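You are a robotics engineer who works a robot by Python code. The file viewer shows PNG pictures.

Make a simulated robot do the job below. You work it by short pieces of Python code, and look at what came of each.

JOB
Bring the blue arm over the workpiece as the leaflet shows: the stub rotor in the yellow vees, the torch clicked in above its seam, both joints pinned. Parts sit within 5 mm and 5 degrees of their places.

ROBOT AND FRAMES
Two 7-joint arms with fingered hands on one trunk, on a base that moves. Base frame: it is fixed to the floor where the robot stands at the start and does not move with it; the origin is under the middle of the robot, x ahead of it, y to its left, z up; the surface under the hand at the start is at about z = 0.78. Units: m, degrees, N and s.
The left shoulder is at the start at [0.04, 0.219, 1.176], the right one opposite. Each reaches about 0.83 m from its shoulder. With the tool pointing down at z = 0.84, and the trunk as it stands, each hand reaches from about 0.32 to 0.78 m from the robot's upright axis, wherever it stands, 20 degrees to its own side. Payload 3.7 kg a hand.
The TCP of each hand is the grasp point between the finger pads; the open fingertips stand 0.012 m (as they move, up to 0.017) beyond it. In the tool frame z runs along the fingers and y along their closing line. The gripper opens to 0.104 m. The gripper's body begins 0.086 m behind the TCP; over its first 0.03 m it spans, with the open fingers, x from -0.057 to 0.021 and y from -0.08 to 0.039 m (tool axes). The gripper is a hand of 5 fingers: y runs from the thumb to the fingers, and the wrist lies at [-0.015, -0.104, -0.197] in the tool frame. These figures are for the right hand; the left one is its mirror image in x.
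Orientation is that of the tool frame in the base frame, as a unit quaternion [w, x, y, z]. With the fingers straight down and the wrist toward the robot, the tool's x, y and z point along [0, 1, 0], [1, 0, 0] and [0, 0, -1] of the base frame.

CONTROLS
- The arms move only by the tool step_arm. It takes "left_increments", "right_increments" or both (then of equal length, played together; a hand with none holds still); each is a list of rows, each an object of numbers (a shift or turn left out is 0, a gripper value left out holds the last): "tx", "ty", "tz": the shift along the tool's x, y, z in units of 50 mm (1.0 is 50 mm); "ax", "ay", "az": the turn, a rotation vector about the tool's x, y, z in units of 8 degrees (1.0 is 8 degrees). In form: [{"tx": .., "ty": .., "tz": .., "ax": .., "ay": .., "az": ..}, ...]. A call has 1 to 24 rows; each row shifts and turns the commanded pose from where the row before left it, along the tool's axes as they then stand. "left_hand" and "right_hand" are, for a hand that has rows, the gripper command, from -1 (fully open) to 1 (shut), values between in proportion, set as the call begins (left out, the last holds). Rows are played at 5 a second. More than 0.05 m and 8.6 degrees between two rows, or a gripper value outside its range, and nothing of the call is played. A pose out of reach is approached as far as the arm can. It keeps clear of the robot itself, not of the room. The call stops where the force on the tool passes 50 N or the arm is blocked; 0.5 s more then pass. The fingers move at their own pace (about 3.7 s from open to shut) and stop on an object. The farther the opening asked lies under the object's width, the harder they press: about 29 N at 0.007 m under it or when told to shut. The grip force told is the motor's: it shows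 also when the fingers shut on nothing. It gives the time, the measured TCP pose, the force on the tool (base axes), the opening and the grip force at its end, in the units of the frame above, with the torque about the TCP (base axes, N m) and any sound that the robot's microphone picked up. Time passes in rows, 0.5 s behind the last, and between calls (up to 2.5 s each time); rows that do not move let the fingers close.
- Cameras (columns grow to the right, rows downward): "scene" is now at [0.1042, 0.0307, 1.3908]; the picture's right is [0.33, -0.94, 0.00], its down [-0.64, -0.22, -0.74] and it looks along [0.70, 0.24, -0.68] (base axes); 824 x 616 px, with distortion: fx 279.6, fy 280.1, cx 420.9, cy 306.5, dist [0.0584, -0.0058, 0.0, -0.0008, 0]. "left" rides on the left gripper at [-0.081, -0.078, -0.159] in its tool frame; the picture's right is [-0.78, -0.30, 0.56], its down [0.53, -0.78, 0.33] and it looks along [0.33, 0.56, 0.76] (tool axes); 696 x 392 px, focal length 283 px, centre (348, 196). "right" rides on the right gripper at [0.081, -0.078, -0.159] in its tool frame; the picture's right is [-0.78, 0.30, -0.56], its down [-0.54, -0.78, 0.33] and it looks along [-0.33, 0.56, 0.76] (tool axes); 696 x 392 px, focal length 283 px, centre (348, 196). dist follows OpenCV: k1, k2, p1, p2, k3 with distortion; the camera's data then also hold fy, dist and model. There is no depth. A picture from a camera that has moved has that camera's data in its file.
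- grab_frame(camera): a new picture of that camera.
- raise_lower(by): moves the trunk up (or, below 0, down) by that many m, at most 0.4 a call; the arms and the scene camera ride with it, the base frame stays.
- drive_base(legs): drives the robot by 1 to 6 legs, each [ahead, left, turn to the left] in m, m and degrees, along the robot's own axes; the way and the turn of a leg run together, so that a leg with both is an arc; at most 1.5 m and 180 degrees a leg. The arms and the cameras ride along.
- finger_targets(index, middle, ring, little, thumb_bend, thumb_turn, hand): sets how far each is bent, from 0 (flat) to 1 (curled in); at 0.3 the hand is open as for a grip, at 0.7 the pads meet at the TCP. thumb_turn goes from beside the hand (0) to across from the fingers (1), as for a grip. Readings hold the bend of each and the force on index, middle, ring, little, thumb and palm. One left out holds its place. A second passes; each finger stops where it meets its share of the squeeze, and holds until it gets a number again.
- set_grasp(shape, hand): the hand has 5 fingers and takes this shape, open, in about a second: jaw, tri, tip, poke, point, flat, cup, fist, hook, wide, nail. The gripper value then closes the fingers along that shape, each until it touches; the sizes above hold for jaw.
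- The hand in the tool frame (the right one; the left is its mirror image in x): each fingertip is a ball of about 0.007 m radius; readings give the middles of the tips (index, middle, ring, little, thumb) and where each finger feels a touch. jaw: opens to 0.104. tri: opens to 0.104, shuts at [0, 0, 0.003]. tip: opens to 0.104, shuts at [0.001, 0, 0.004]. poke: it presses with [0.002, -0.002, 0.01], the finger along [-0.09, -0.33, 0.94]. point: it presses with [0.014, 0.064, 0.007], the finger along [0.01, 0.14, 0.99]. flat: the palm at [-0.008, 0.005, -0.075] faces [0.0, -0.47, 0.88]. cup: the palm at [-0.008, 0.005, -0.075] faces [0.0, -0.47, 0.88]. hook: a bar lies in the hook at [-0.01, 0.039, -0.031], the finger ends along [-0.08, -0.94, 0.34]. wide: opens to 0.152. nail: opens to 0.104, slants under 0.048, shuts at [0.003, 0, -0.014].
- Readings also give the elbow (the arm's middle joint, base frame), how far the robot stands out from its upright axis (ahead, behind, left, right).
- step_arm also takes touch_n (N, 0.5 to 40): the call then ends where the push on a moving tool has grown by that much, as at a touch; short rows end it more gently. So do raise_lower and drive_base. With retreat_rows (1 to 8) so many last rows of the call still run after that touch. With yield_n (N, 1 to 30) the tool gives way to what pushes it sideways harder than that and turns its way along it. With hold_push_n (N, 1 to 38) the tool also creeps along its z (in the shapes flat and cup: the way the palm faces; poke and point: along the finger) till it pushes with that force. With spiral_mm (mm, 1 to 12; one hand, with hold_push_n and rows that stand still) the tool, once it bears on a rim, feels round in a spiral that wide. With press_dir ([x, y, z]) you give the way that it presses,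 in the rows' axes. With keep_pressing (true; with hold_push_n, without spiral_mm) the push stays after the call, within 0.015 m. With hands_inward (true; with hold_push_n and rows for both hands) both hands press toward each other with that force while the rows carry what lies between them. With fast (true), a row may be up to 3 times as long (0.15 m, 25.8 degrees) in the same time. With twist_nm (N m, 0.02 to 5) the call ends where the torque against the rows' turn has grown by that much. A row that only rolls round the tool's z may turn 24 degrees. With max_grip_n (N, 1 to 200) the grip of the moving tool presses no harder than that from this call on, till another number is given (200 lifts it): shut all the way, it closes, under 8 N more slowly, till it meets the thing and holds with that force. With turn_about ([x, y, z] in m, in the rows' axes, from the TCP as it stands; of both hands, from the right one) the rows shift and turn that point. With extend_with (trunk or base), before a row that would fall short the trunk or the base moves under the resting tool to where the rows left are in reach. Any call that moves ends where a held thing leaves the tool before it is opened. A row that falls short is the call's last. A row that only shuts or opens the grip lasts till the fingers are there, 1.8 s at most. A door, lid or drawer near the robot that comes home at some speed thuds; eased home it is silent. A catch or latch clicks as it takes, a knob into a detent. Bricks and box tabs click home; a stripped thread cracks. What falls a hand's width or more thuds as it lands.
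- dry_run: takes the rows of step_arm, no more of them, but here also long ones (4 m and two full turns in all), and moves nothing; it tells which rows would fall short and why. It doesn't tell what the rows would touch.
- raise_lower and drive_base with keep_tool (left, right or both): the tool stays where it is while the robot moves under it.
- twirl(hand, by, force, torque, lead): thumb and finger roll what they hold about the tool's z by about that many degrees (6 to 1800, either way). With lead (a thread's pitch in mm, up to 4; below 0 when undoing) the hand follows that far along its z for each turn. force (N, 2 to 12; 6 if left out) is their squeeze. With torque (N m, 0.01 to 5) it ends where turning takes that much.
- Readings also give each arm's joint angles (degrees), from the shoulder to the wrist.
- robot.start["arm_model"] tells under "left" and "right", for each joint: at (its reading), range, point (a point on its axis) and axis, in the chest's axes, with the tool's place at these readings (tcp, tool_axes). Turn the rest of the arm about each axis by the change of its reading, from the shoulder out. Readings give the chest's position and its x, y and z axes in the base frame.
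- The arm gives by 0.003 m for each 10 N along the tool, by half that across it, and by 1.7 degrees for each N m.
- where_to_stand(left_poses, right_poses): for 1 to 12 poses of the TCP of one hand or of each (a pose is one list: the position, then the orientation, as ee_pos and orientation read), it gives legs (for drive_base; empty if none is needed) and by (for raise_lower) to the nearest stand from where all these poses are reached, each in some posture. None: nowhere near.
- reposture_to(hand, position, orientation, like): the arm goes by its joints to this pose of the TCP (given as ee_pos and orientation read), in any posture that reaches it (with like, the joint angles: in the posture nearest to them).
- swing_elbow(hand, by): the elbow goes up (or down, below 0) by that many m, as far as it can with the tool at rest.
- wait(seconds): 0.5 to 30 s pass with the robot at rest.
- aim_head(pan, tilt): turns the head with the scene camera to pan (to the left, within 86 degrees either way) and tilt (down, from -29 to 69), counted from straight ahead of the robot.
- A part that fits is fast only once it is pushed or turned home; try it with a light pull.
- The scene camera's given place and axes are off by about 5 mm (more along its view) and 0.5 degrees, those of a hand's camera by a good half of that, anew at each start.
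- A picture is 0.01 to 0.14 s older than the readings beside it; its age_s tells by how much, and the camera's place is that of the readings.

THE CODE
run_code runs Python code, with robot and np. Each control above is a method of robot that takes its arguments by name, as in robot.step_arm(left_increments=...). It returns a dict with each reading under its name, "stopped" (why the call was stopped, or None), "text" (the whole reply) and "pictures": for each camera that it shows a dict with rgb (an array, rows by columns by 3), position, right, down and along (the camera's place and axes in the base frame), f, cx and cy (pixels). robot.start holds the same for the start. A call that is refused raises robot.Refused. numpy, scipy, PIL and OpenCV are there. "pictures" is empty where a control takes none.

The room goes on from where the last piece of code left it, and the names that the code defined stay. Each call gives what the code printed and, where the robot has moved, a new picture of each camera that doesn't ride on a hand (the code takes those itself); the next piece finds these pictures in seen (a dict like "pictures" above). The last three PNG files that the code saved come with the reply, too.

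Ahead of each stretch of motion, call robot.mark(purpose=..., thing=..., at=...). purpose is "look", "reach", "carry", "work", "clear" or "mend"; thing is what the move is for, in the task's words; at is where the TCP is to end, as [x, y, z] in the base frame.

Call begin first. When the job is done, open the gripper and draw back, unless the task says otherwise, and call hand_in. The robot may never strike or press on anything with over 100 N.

Request:
begin()

```text
The code runs in /workdir/runs/start0.
time_s: 0.0
left_ee_pos: [0.4326, 0.3783, 1.1209]
left_orientation: [0.0, 0.706, 0.708, -0.001]
left_wrist_force: [0.6, -0.2, -0.6]
left_wrist_torque: [-0.03, 0.0, 0.0]
left_finger_gap: 0.1038
left_grasp_force: 0.1
left_shape: jaw
left_bend: [0.3, 0.3, 0.3, 0.3, 0.3, 0.97]
left_finger forces: [0.0, 0.0, 0.0, 0.0, 0.1, 0.0]
left_fingertips: [[-0.0056, 0.058, 0.0027], [0.0104, 0.0585, 0.0034], [0.028, 0.0598, 0.0005], [0.0426, 0.0572, -0.0194], [-0.0002, -0.0595, 0.0021]]
left_joint angles: [71.8, 78.5, -39.6, 114.3, 79.6, -90.0, 31.3]
left_elbow: [0.1194, 0.5246, 1.1651]
right_ee_pos: [0.5879, -0.0528, 1.1118]
right_orientation: [-0.001, 0.707, 0.707, -0.001]
right_wrist_force: [1.0, -0.3, -0.4]
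right_wrist_torque: [0.0, -0.03, -0.02]
right_finger_gap: 0.1036
right_grasp_force: 0.0
right_shape: jaw
right_bend: [0.3, 0.3, 0.3, 0.3, 0.3, 0.97]
right_finger forces: [0.1, 0.0, 0.0, 0.0, 0.1, 0.0]
right_fingertips: [[0.0057, 0.0579, 0.0037], [-0.0111, 0.0589, 0.0041], [-0.0283, 0.0588, 0.0002], [-0.0437, 0.0568, -0.019], [0.0001, -0.0591, 0.0012]]
right_joint angles: [99.7, 20.8, -79.1, 82.9, -115.3, 87.3, -119.9]
right_elbow: [0.3378, -0.3128, 1.23]
trunk travel left (down, up): [-0.413, 0.059]
robot x, y, heading: [-0.0002, 0.0007, -0.0]
stands out: [0.663, 0.335, 0.6, 0.382]
chest position: [0.0018, 0.0019, 1.1754]
chest axes: [[1.0, 0.0, -0.0022], [0.0, 1.0, -0.0016], [0.0022, 0.0016, 1.0]]
head pan, tilt: [19.4, 42.4]
at 0 s; pictures: scene
```

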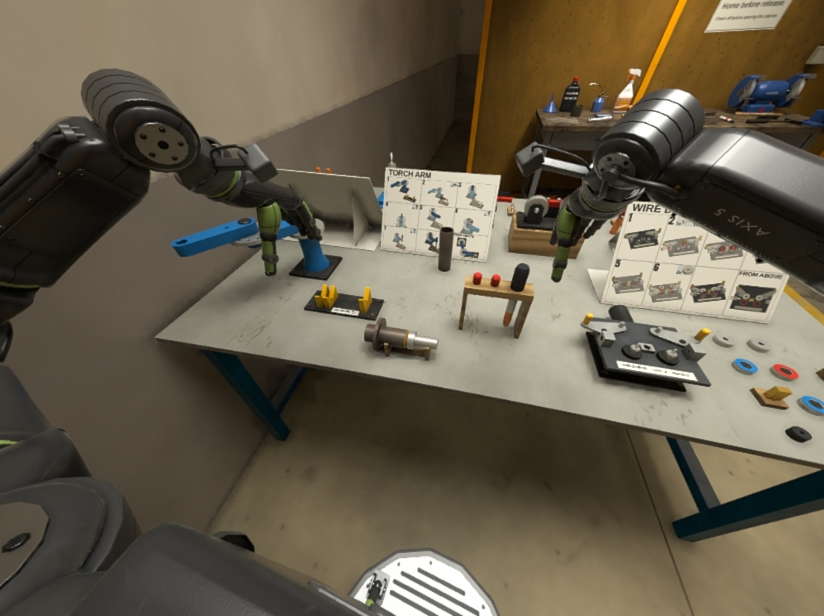

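```python
from PIL import Image
import cv2, json
print(robot.start.keys())
print(robot.start['arm_model'])
def save(p,name,crop=None,scale=1):
    im=Image.fromarray(p['rgb'])
    if crop: im=im.crop(crop)
    if scale!=1: im=im.resize((int(im.width*scale),int(im.height*scale)),Image.LANCZOS)
    im.save(name)
P={}
for c in ['scene','left','right']:
    r=robot.grab_frame(camera=c)
    P[c]=r['pictures'][c]
    print({k:v for k,v in P[c].items() if k!='rgb'})
save(P['left'],'l.png',scale=2);save(P['right'],'r.png',scale=2)
save(P['scene'],'s.png',(150,140,560,380),4)
```

```text
dict_keys(['stopped', 'text', 'time_s', 'left_ee_pos', 'left_orientation', 'left_wrist_force', 'left_wrist_torque', 'left_finger_gap', 'left_grasp_force', 'left_shape', 'left_bend', 'left_finger forces', 'left_fingertips', 'left_joint angles', 'left_elbow', 'right_ee_pos', 'right_orientation', 'right_wrist_force', 'right_wrist_torque', 'right_finger_gap', 'right_grasp_force', 'right_shape', 'right_bend', 'right_finger forces', 'right_fingertips', 'right_joint angles', 'right_elbow', 'trunk travel left (down, up)', 'robot x, y, heading', 'stands out', 'chest position', 'chest axes', 'head pan, tilt', 'pictures', 'arm_model'])
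{'left': {'at': [71.83, 78.48, -39.62, 114.3, 79.62, -90.01, 31.3], 'range': [[-66.0, 170.0], [-23.0, 147.0], [-147.0, 147.0], [2.0, 144.0], [-164.0, 164.0], [-115.0, 115.0], [-172.0, 172.0]], 'point': [[0.0374, 0.1488, 0.0009], [0.0374, 0.2173, 0.001], [0.0555, 0.3106, -0.0047], [0.1143, 0.5256, -0.0073], [0.1884, 0.4937, 0.0443], [0.3239, 0.3901, 0.147], [0.3572, 0.3902, 0.1032]], 'axis': [[0.0, -1.0, -0.0016], [0.3097, -0.0015, 0.9508], [-0.1898, -0.98, 0.0603], [0.5202, -0.1525, -0.8403], [-0.6808, 0.5201, -0.5158], [-0.4135, -0.8541, -0.3154], [-0.6044, -0.0015, 0.7967]], 'slides': [False, False, False, False, False, False, False], 'tcp': [0.429, 0.3755, -0.0499], 'tool_axes': [[-0.0003, 1.0, 0.0016], [1.0, 0.0003, 0.0033], [0.0033, 0.0016, -1.0]]}, 'right': {'at': [99.7, 20.84, -79.05, 82.86, -115.3, 87.34, -119.86], 'range': [[-66.0, 170.0], [-23.0, 147.0], [-147.0, 147.0], [2.0, 144.0], [-164.0, 164.0], [-115.0, 115.0], [-172.0, 172.0]], 'point': [[0.0374, -0.1525, 0.0004], [0.0374, -0.221, 0.0003], [0.125, -0.2549, 0.0154], [0.3358, -0.3156, 0.0557], [0.393, -0.2438, 0.0831], [0.4773, -0.0714, 0.1361], [0.5106, -0.0712, 0.0923]], 'axis': [[0.0, -1.0, -0.0016], [0.1706, 0.0015, -0.9853], [0.9209, -0.356, 0.1589], [-0.2341, -0.179, 0.9556], [0.4237, 0.8659, 0.266], [-0.6911, 0.4988, -0.523], [0.6046, 0.0024, -0.7966]], 'slides': [False, False, False, False, False, False, False], 'tcp': [0.5824, -0.0558, -0.0607], 'tool_axes': [[-0.0005, 1.0, 0.0026], [1.0, 0.0005, 0.0034], [0.0034, 0.0026, -1.0]]}}
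{'position': array([0.1042, 0.0307, 1.3908]), 'right': array([ 3.319e-01, -9.433e-01,  7.000e-04]), 'down': array([-0.6371, -0.2247, -0.7373]), 'along': array([ 0.6957,  0.2442, -0.6756]), 'f': 279.6, 'cx': 420.9, 'cy': 306.5, 'fy': 280.1, 'dist': array([ 0.0584, -0.0058,  0.    , -0.0008,  0.    ]), 'model': 'radial', 'age_s': 0.02}
{'position': array([0.3555, 0.2987, 1.2815]), 'right': array([-0.2956, -0.7775, -0.555 ]), 'down': array([-0.778 ,  0.5332, -0.3325]), 'along': array([ 0.5543,  0.3336, -0.7626]), 'f': 283.1, 'cx': 348.0, 'cy': 196.0, 'age_s': 0.014}
{'position': array([0.51  , 0.0294, 1.2717]), 'right': array([ 0.2971, -0.7759,  0.5566]), 'down': array([-0.7762, -0.5357, -0.3324]), 'along': array([ 0.5561, -0.3333, -0.7613]), 'f': 283.1, 'cx': 348.0, 'cy': 196.0, 'age_s': 0.039}
at 0 s; pictures: l.png, r.png, s.png
```

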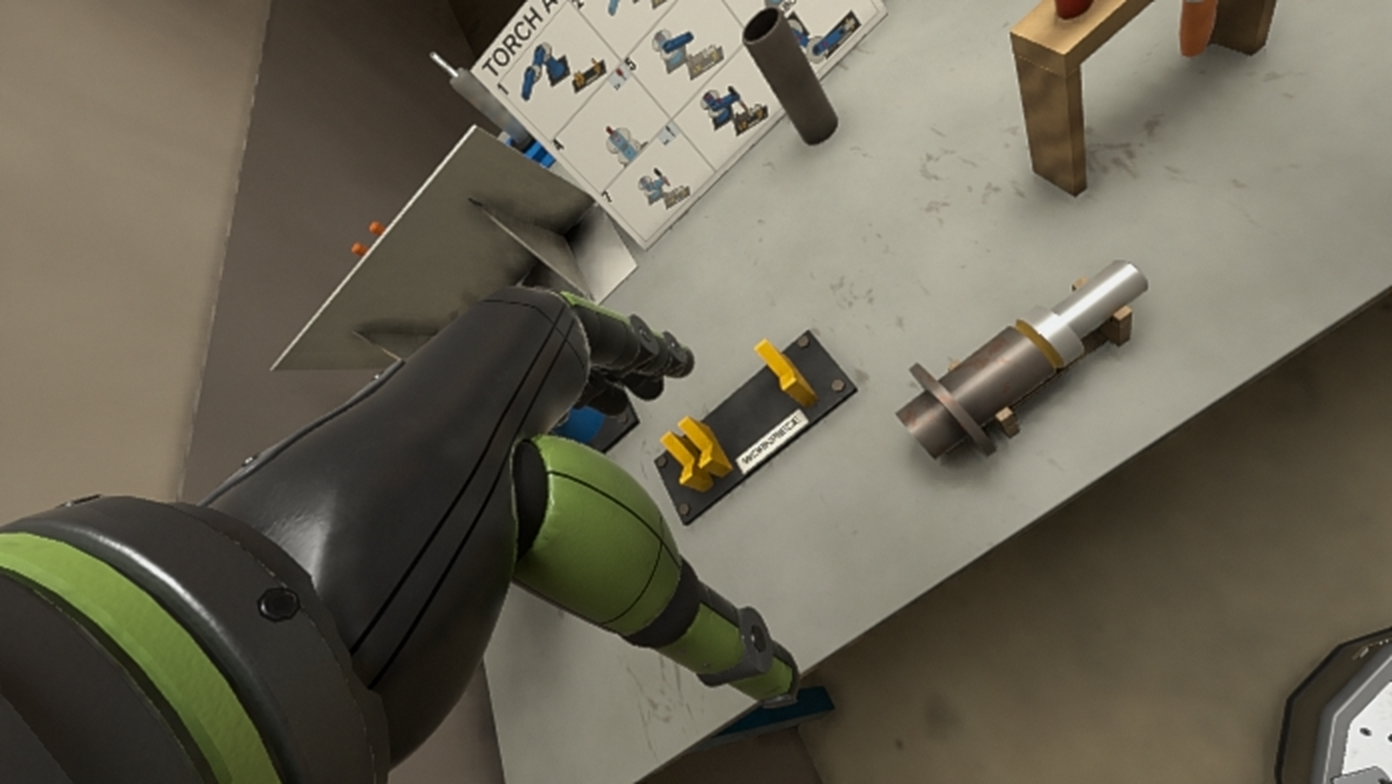

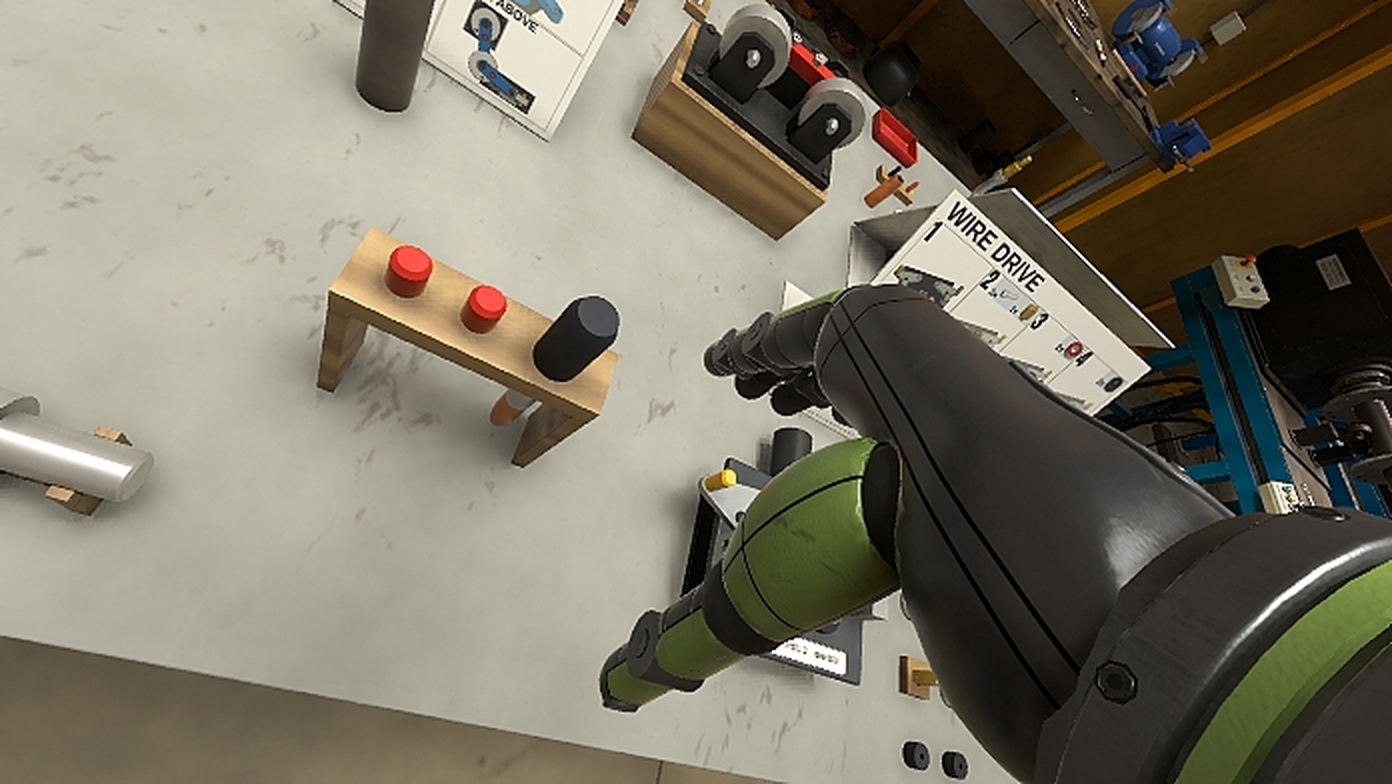

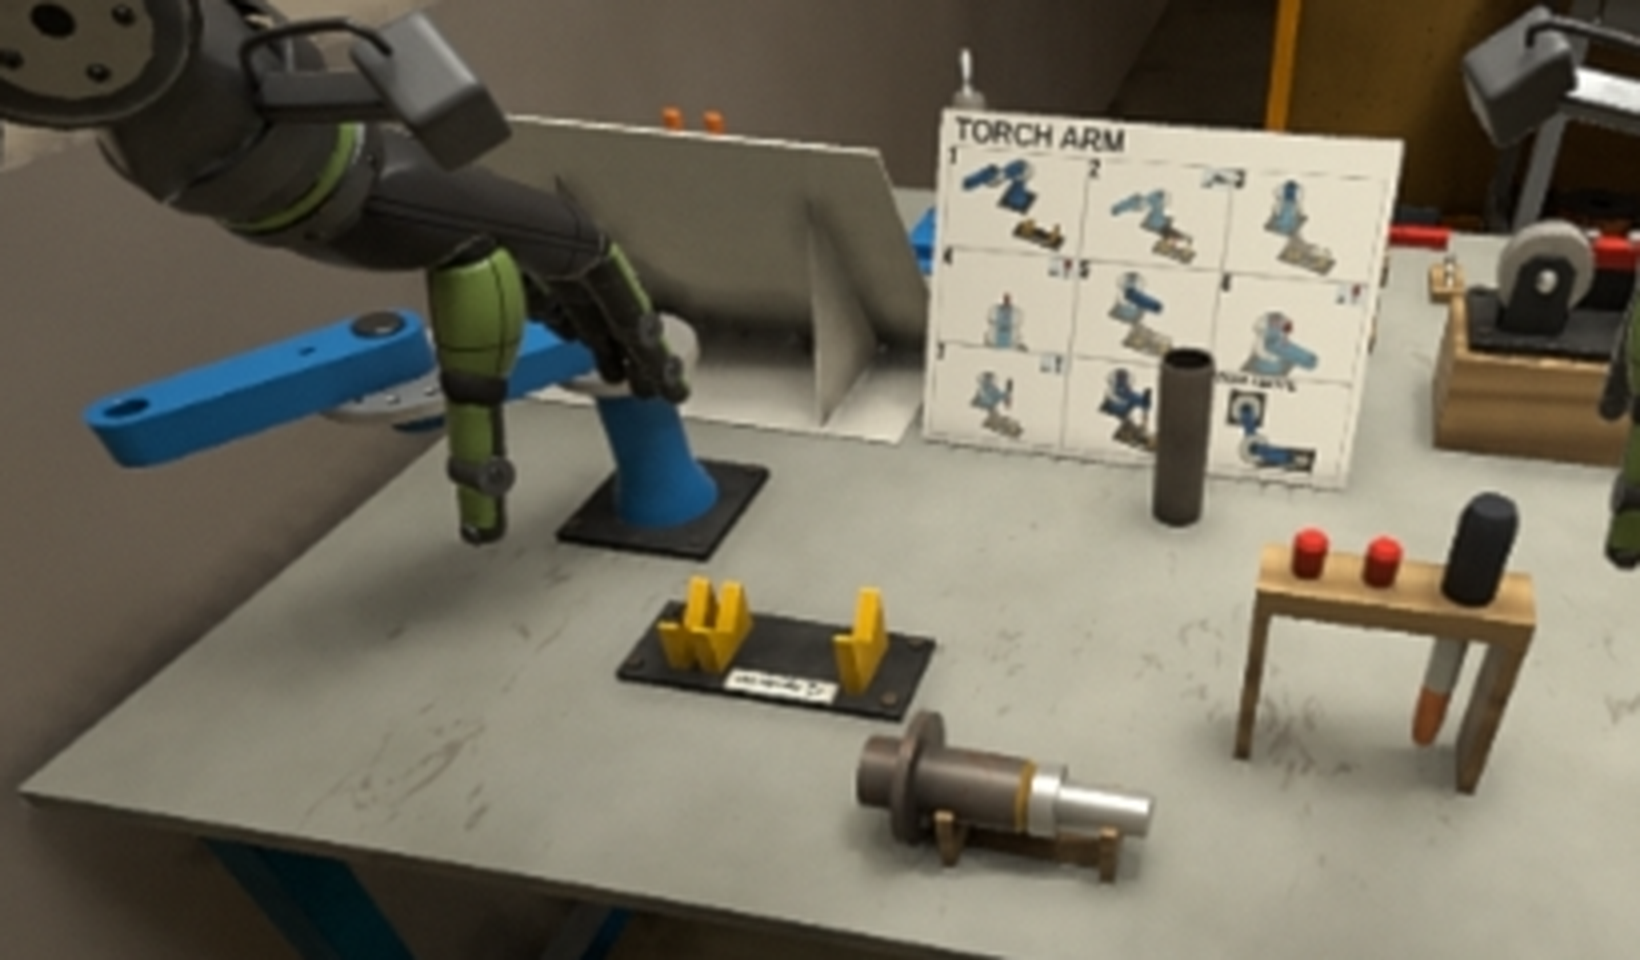

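```python
from scipy.spatial.transform import Rotation as Rot, Slerp
def camR(p): return np.array([p['right'],p['down'],p['along']],float).T
def camK(p): return np.array([[p['f'],0,p['cx']],[0,p.get('fy',p['f']),p['cy']],[0,0,1]],float)
def ray(p,uv):
    d=np.array(p.get('dist',np.zeros(5)),float)
    n=cv2.undistortPoints(np.array([[uv]],float),camK(p),d)[0,0]
    v=camR(p)@np.array([n[0],n[1],1]); return np.array(p['position'],float),v/np.linalg.norm(v)
def onz(p,uv,z):
    o,v=ray(p,uv); return o+v*(z-o[2])/v[2]
def proj(p,X):
    X=np.atleast_2d(np.array(X,float)); Xc=(X-p['position'])@camR(p)
    d=np.array(p.get('dist',np.zeros(5)),float)
    uv,_=cv2.projectPoints(Xc,np.zeros(3),np.zeros(3),camK(p),d); return uv[:,0]
def tri(*obs):
    A=np.zeros((3,3));b=np.zeros(3);L=[]
    for p,uv in obs:
        o,v=ray(p,uv);M=np.eye(3)-np.outer(v,v);A+=M;b+=M@o;L.append((o,M))
    X=np.linalg.solve(A,b)
    return X.round(4),[round(float(np.linalg.norm(M@(X-o))),4) for o,M in L]
np.set_printoptions(precision=4,suppress=True)
S0,L0,R0=P['scene'],P['left'],P['right']
def s4(x,y): return (150+x/4-0.5,140+y/4-0.5)
def h2(x,y): return (x/2-.5,y/2-.5)
print('pin1 top',tri((S0,s4(1311,538)),(R0,h2(410,262))))
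print('pin2 top',tri((S0,s4(1385,546)),(R0,h2(487,301))))
print('torch top',tri((S0,s4(1494,505)),(R0,h2(598,315))))
print('tube top',tri((S0,s4(1188,358)),(L0,h2(763,24))))
print('leaflet BL',tri((S0,s4(924,438)),(L0,h2(645,248))))
print('leaflet BR',tri((S0,s4(1345,487)),(R0,h2(548,139))))
print('leaflet TL',tri((S0,s4(945,109)),(L0,h2(470,68))))
print('plate FL',tri((S0,s4(617,675)),(L0,h2(686,523))))
print('plate FR',tri((S0,s4(900,715)),(L0,h2(857,388))))
print('plate BR',tri((S0,s4(935,640)),(L0,h2(809,330))))
print('rotor end',tri((S0,s4(1150,815)),(L0,h2(1134,277)),(R0,h2(137,476))))
print('col base R front',tri((S0,s4(706,556)),(L0,h2(639,421))))
for n,uv in dict(a=(557,538),b=(706,558),c=(769,469),tableFL=(20,793)).items(): print(n,onz(S0,s4(*uv),0.785))
save(S0,'s.png',(375,160,510,270),10)
save(L0,'l.png',(220,0,460,130),6)
save(R0,'r.png',(190,0,320,80),10)
```

```text
pin1 top (array([0.6874, 0.086 , 0.9789]), [0.0009, 0.0009])
pin2 top (array([0.6924, 0.0426, 0.9803]), [0.0001, 0.0001])
torch top (array([ 0.703 , -0.011 ,  1.0153]), [0.0013, 0.0013])
tube top (array([0.9428, 0.2379, 0.9419]), [0.0084, 0.0084])
leaflet BL (array([0.9492, 0.4984, 0.8133]), [0.007, 0.007])
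leaflet BR (array([1.0029, 0.0953, 0.819 ]), [0.0005, 0.0005])
leaflet TL (array([1.1424, 0.537 , 1.0454]), [0.009, 0.009])
plate FL (array([0.5666, 0.5595, 0.823 ]), [0.0, 0.0])
plate FR (array([0.6036, 0.3526, 0.8119]), [0.0037, 0.0037])
plate BR (array([0.6884, 0.3646, 0.8102]), [0.0042, 0.0042])
rotor end (array([0.5563, 0.1461, 0.8311]), [0.0042, 0.0057, 0.0023])
col base R front (array([0.6911, 0.5648, 0.8414]), [0.0033, 0.0033])
a [0.7329 0.7573 0.785 ]
b [0.7521 0.6162 0.785 ]
c [0.8977 0.6401 0.785 ]
tableFL [0.3656 0.8963 0.785 ]
at 0 s; pictures: s.png, l.png, r.png
```

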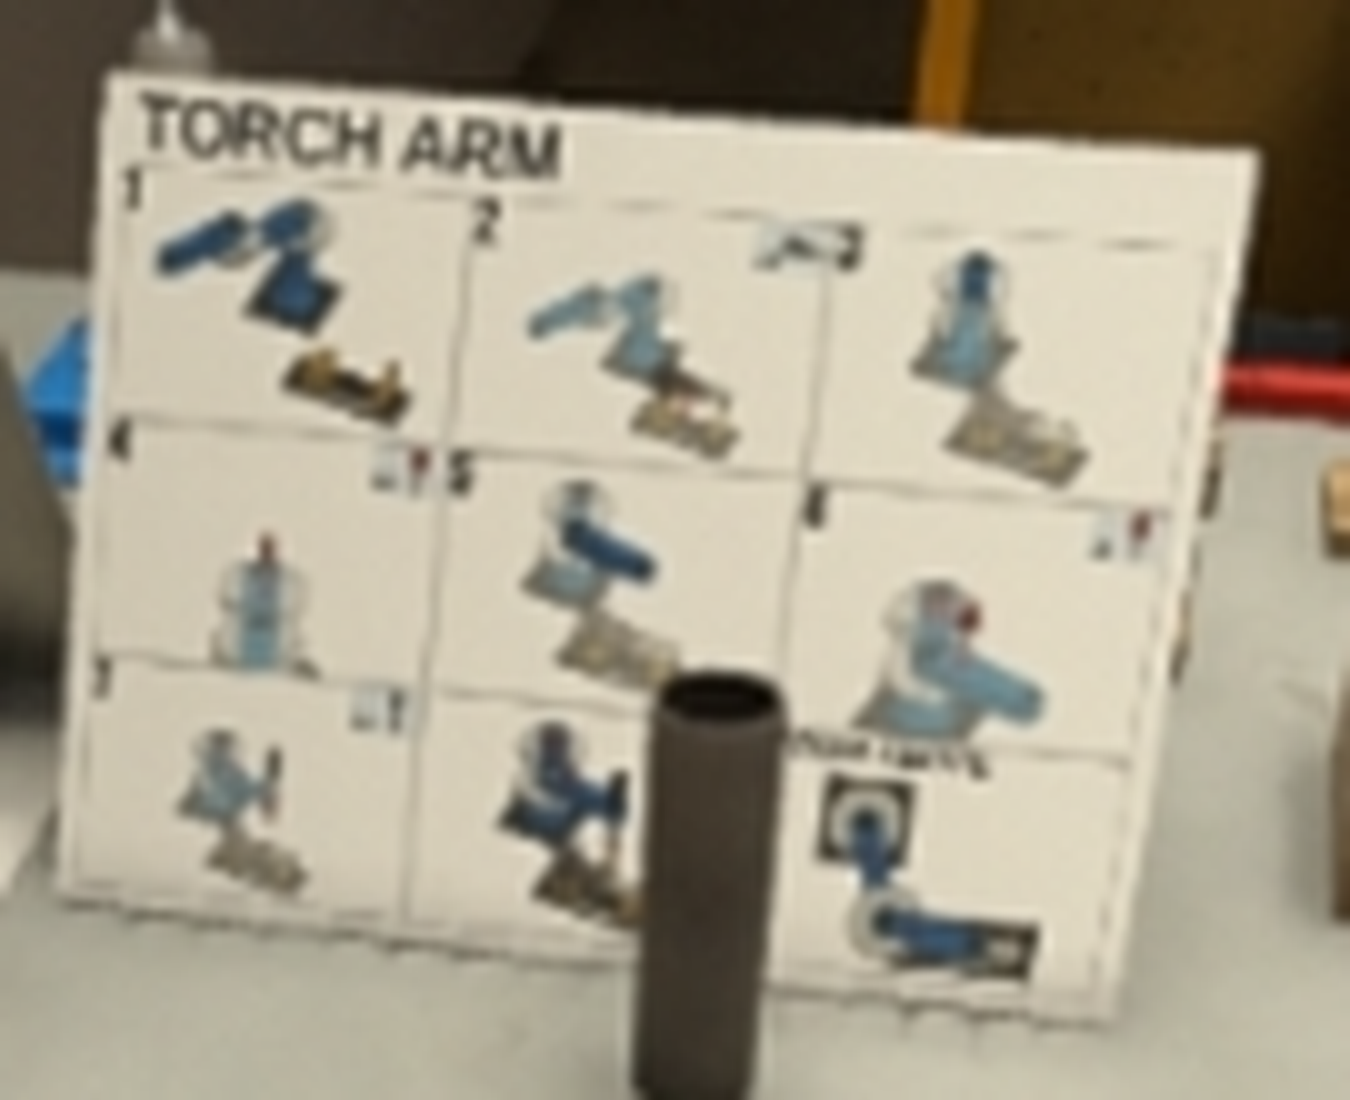

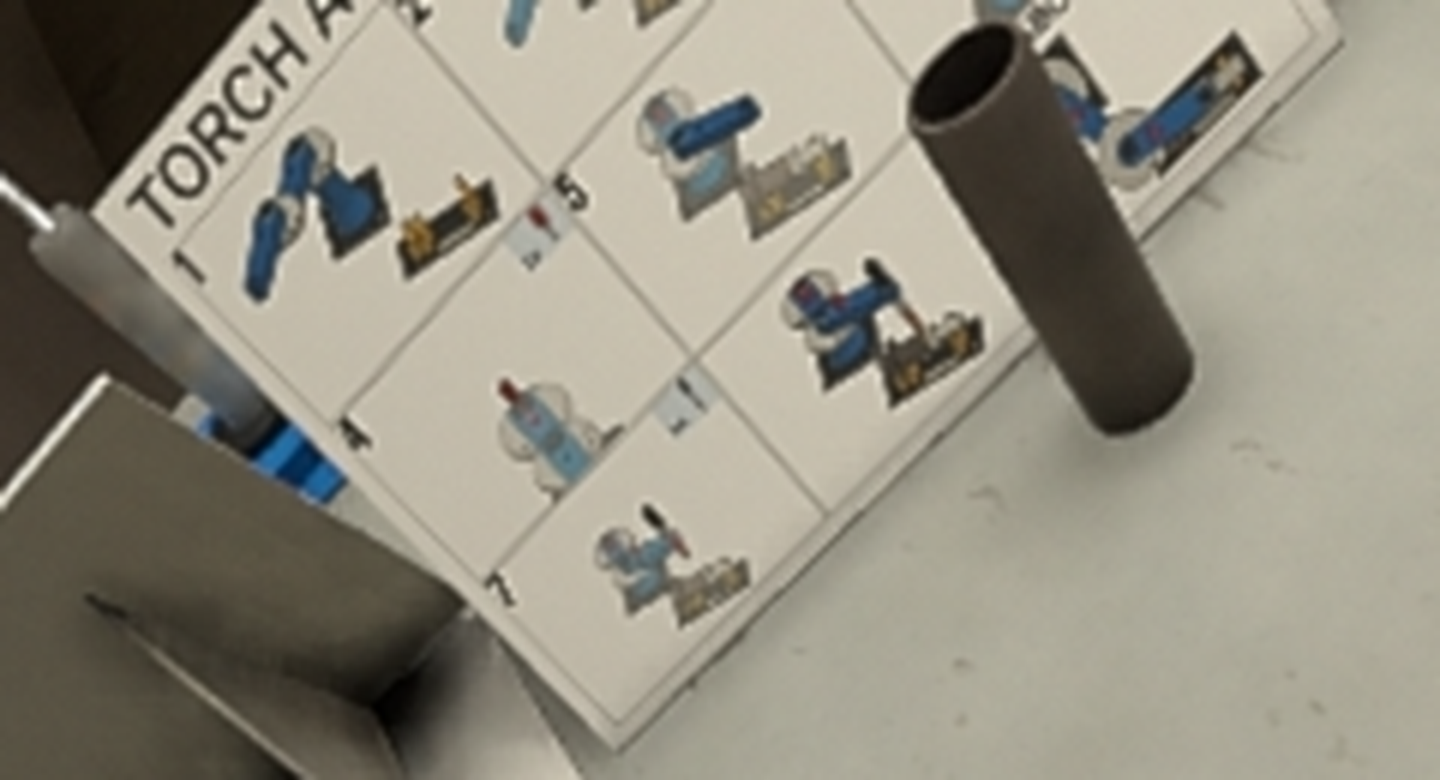

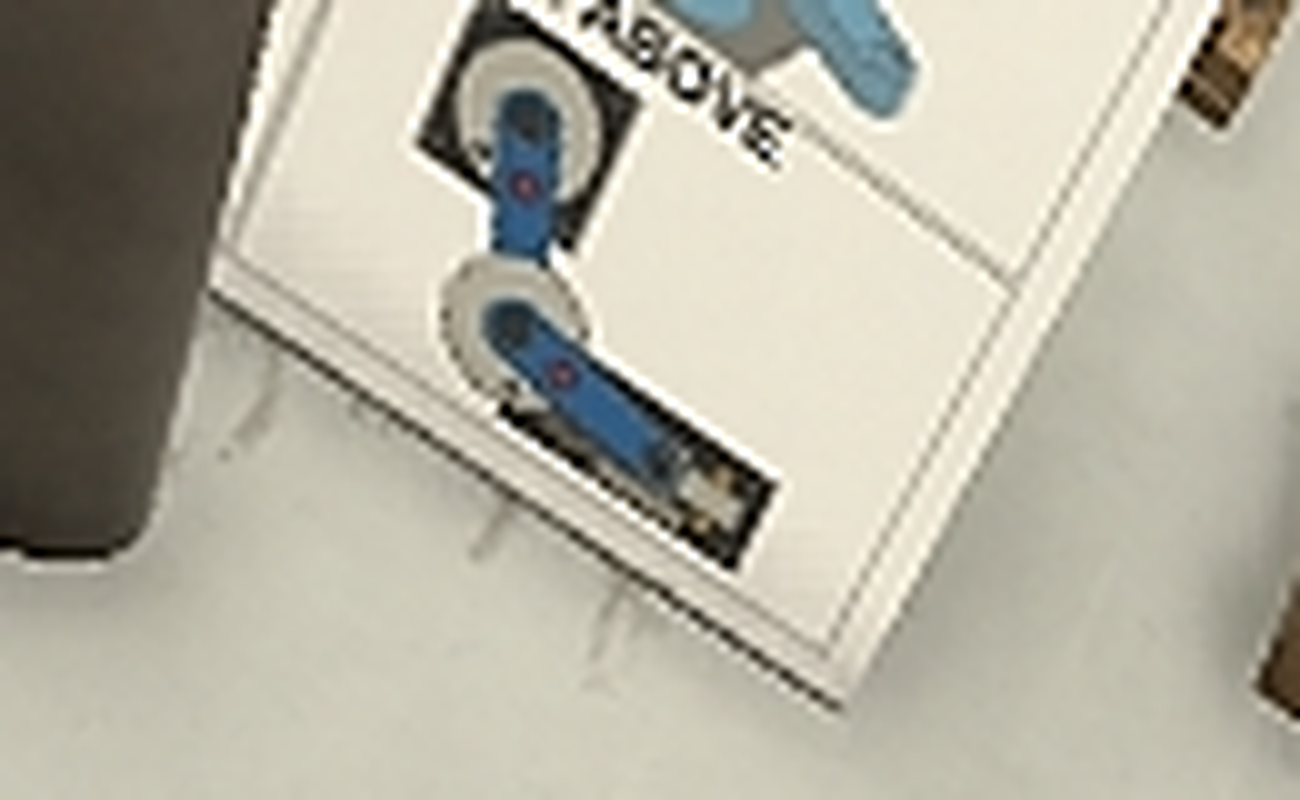

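```python
def ortho(p,z,x0,x1,y0,y1,res=0.001):
    xs=np.arange(x1,x0,-res);ys=np.arange(y1,y0,-res)
    X,Y=np.meshgrid(xs,ys,indexing='ij')
    pts=np.stack([X.ravel(),Y.ravel(),np.full(X.size,z)],1)
    Xc=(pts-p['position'])@camR(p)
    x=Xc[:,0]/Xc[:,2];y=Xc[:,1]/Xc[:,2]
    d=p.get('dist',np.zeros(5));r2=x*x+y*y
    k=1+d[0]*r2+d[1]*r2*r2
    xd=x*k+2*d[2]*x*y+d[3]*(r2+2*x*x);yd=y*k+d[2]*(r2+2*y*y)+2*d[3]*x*y
    u=p['f']*xd+p['cx'];v=p.get('fy',p['f'])*yd+p['cy']
    bad=(Xc[:,2]<0.01)|(r2>6);u[bad]=-10
    return cv2.remap(p['rgb'],u.reshape(X.shape).astype('f4'),v.reshape(X.shape).astype('f4'),cv2.INTER_CUBIC)
def grid(im,x0,x1,y0,y1,res,step=0.1):
    im=im.copy()
    for x in np.arange(np.ceil(x0/step)*step,x1,step):
        r=int(round((x1-x)/res));cv2.line(im,(0,r),(im.shape[1],r),(255,0,255),1);cv2.putText(im,'%.2f'%x,(2,r-2),0,0.45,(255,255,0),1)
    for y in np.arange(np.ceil(y0/step)*step,y1,step):
        c=int(round((y1-y)/res));cv2.line(im,(c,0),(c,im.shape[0]),(255,0,255),1);cv2.putText(im,'%.2f'%y,(c+2,12),0,0.45,(255,255,0),1)
    return im
def hp(im):
    g=cv2.cvtColor(im,cv2.COLOR_RGB2GRAY).astype('f4');return cv2.GaussianBlur(g,(0,0),1.5)-cv2.GaussianBlur(g,(0,0),8)
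box=(0.64,0.86,0.14,0.33)
for z in np.arange(0.76,0.83,0.005):
    a,b,c=[hp(ortho(p,z,*box)) for p in (S0,L0,R0)]
    cc=lambda a,b:np.corrcoef(a.ravel(),b.ravel())[0,1]
    print(round(z,3),round(cc(a,b),2),round(cc(a,c),2),round(cc(b,c),2),np.round(cv2.phaseCorrelate(b,c)[0],1))
box=(0.3,1.15,-0.2,1.0)
for n,p in zip('slr',(S0,L0,R0)):
    Image.fromarray(grid(ortho(p,0.78,*box),*box,0.001)).save(n+'.png')
```

```text
0.76 0.01 0.06 -0.02 [-0.8 -0. ]
0.765 0.01 0.05 -0.02 [-0.8 -2.3]
0.77 0.01 0.02 0.06 [37.1 -5.1]
0.775 0.01 -0.01 0.09 [611.6 893.8]
0.78 -0.0 -0.02 0.05 [-72.8  -3.1]
0.785 -0.02 0.01 -0.01 [1.9 0.2]
0.79 -0.03 0.05 -0.03 [-4.  -0.9]
0.795 -0.02 0.08 -0.01 [ 1.1 -0.7]
0.8 -0.0 0.06 -0.01 [-0.7  0.2]
0.805 0.0 0.01 -0.02 [2.3 0.9]
0.81 -0.02 -0.03 -0.02 [0.  5.4]
0.815 -0.05 -0.06 -0.02 [-1.5  3.6]
0.82 -0.02 -0.06 -0.02 [0.2 3.4]
0.825 0.07 -0.06 -0.0 [4.  5.5]
at 0 s; pictures: s.png, l.png, r.png
```

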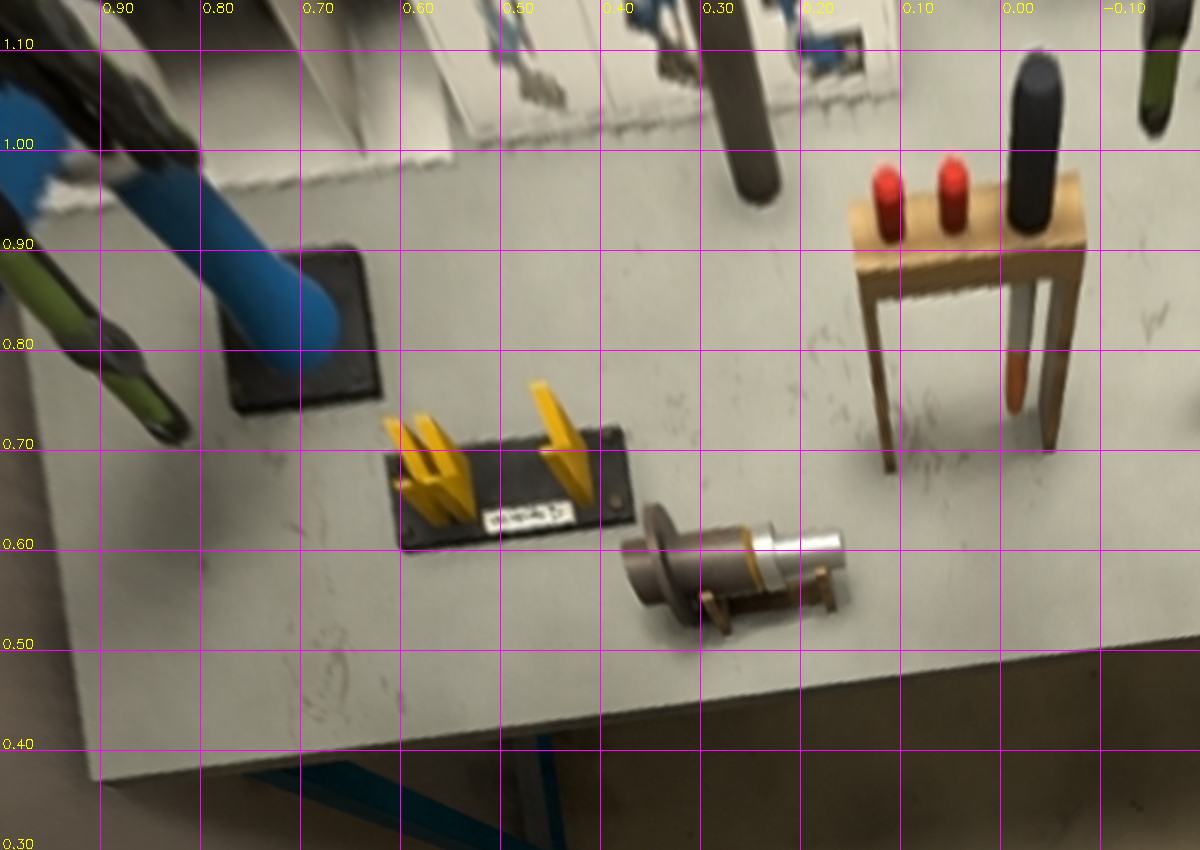

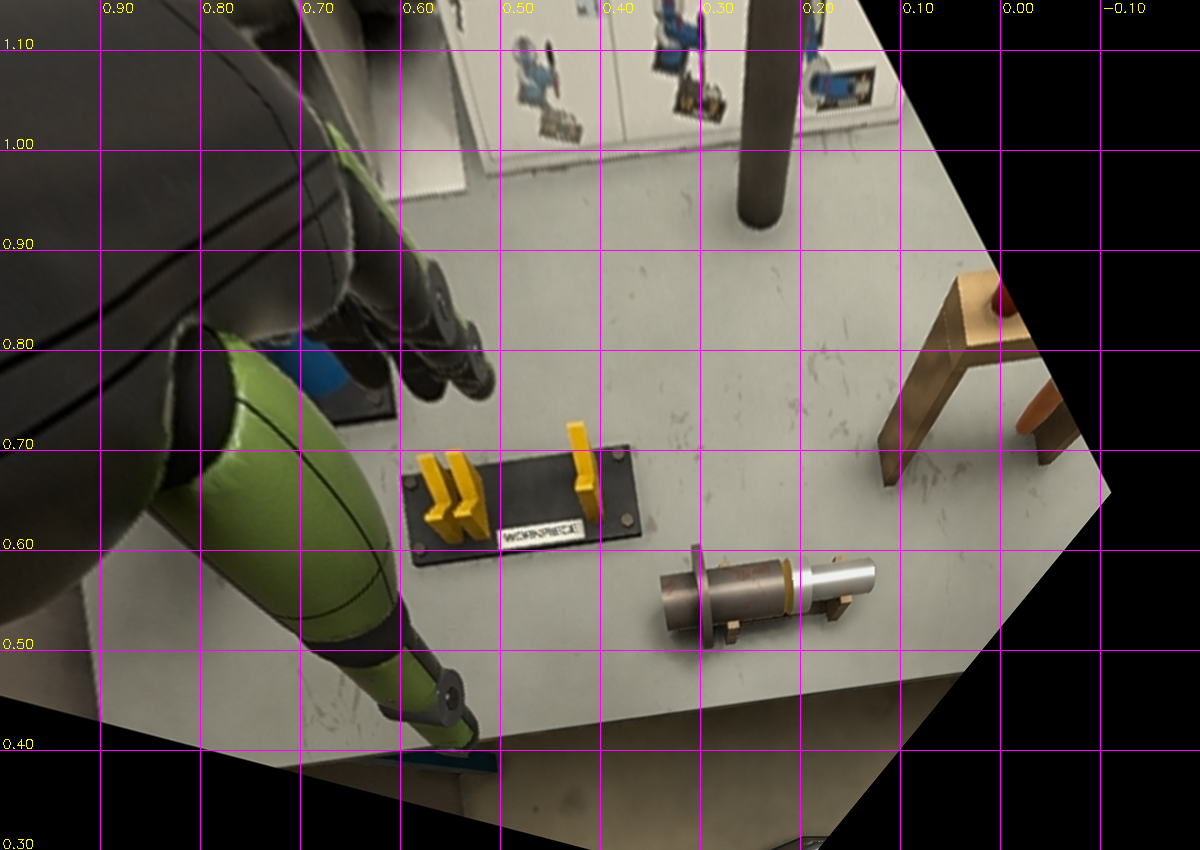

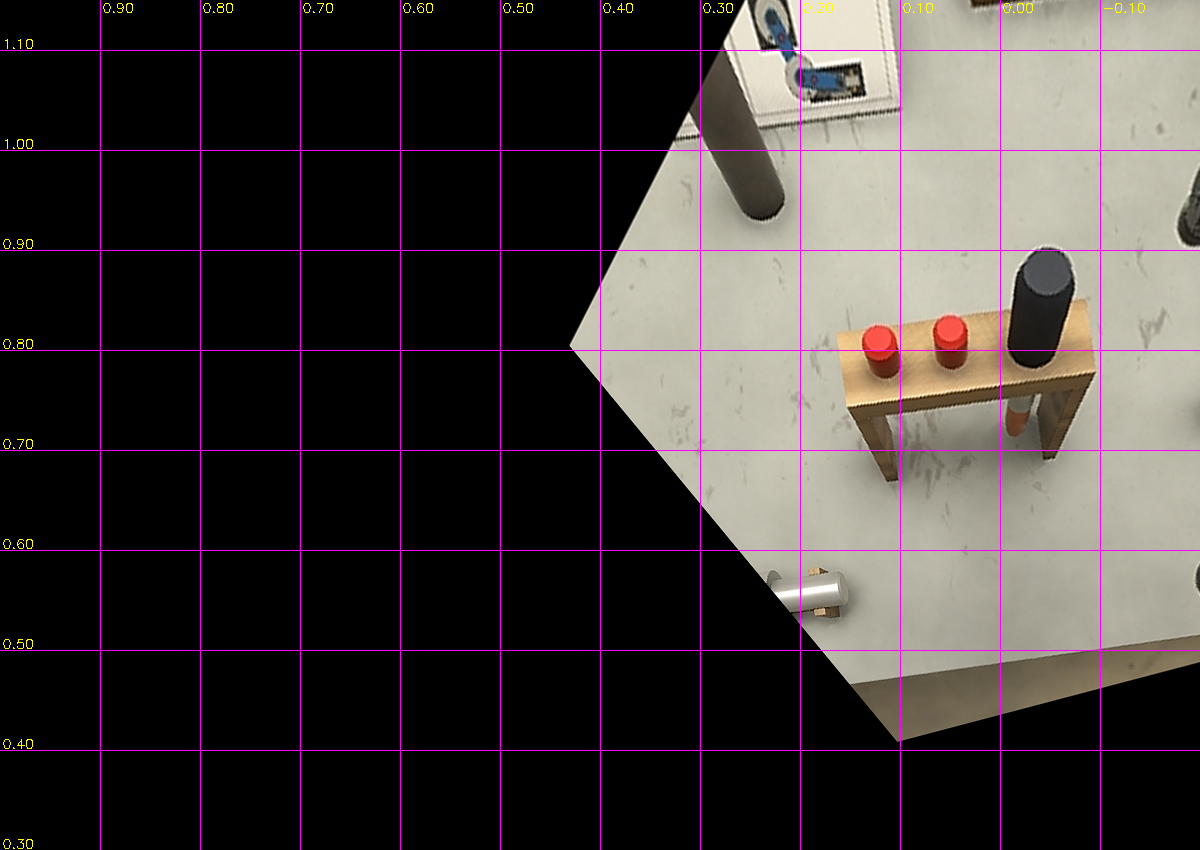

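```python
from scipy.optimize import least_squares
for p,n in ((S0,'scene'),(L0,'left'),(R0,'right')): p['cam']=n
CAL={n:np.zeros(6) for n in ('scene','left','right')}
def cal(p,C=None):
    c=(C or CAL)[p['cam']];R=camR(p);q=dict(p)
    R2=R@Rot.from_rotvec(c[:3]).as_matrix()
    q['position']=np.array(p['position'])+R@c[3:];q['right'],q['down'],q['along']=R2.T
    return q
def o2uv(p,c,r,box=(0.3,1.15,-0.2,1.0),res=0.001,z=0.78):
    return proj(p,[box[1]-r*res,box[3]-c*res,z])[0]
print('wall',[onz(S0,uv,0) for uv in ((215,520),(270,432),(305,380))])
print('leg',onz(S0,(283,440),0))
im=S0['rgb'].copy()
for x in np.arange(0.15,0.4,0.05):
  for y in(-0.1,0,0.1):
    u=proj(S0,[x,y,0.75])[0];cv2.circle(im,(int(u[0]),int(u[1])),2,(255,0,0),-1)
    if y==0:cv2.putText(im,'%.2f'%x,(int(u[0])+3,int(u[1])),0,0.35,(255,255,0),1)
Image.fromarray(im).crop((150,330,650,616)).resize((1500,858),Image.LANCZOS).save('s.png')
box=(0.45,0.95,0.05,0.65)
Image.fromarray(np.hstack([cv2.convertScaleAbs(ortho(p,0.78,*box),alpha=1.0) for p in (S0,L0,R0)])).save('o.png')
save(L0,'l.png',(310,110,600,280),5)
```

```text
wall [array([0.1082, 0.8818, 0.    ]), array([0.4435, 0.9251, 0.    ]), array([ 0.7384,  0.9478, -0.    ])]
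leg [0.4322 0.8405 0.    ]
at 0 s; pictures: s.png, o.png, l.png
```

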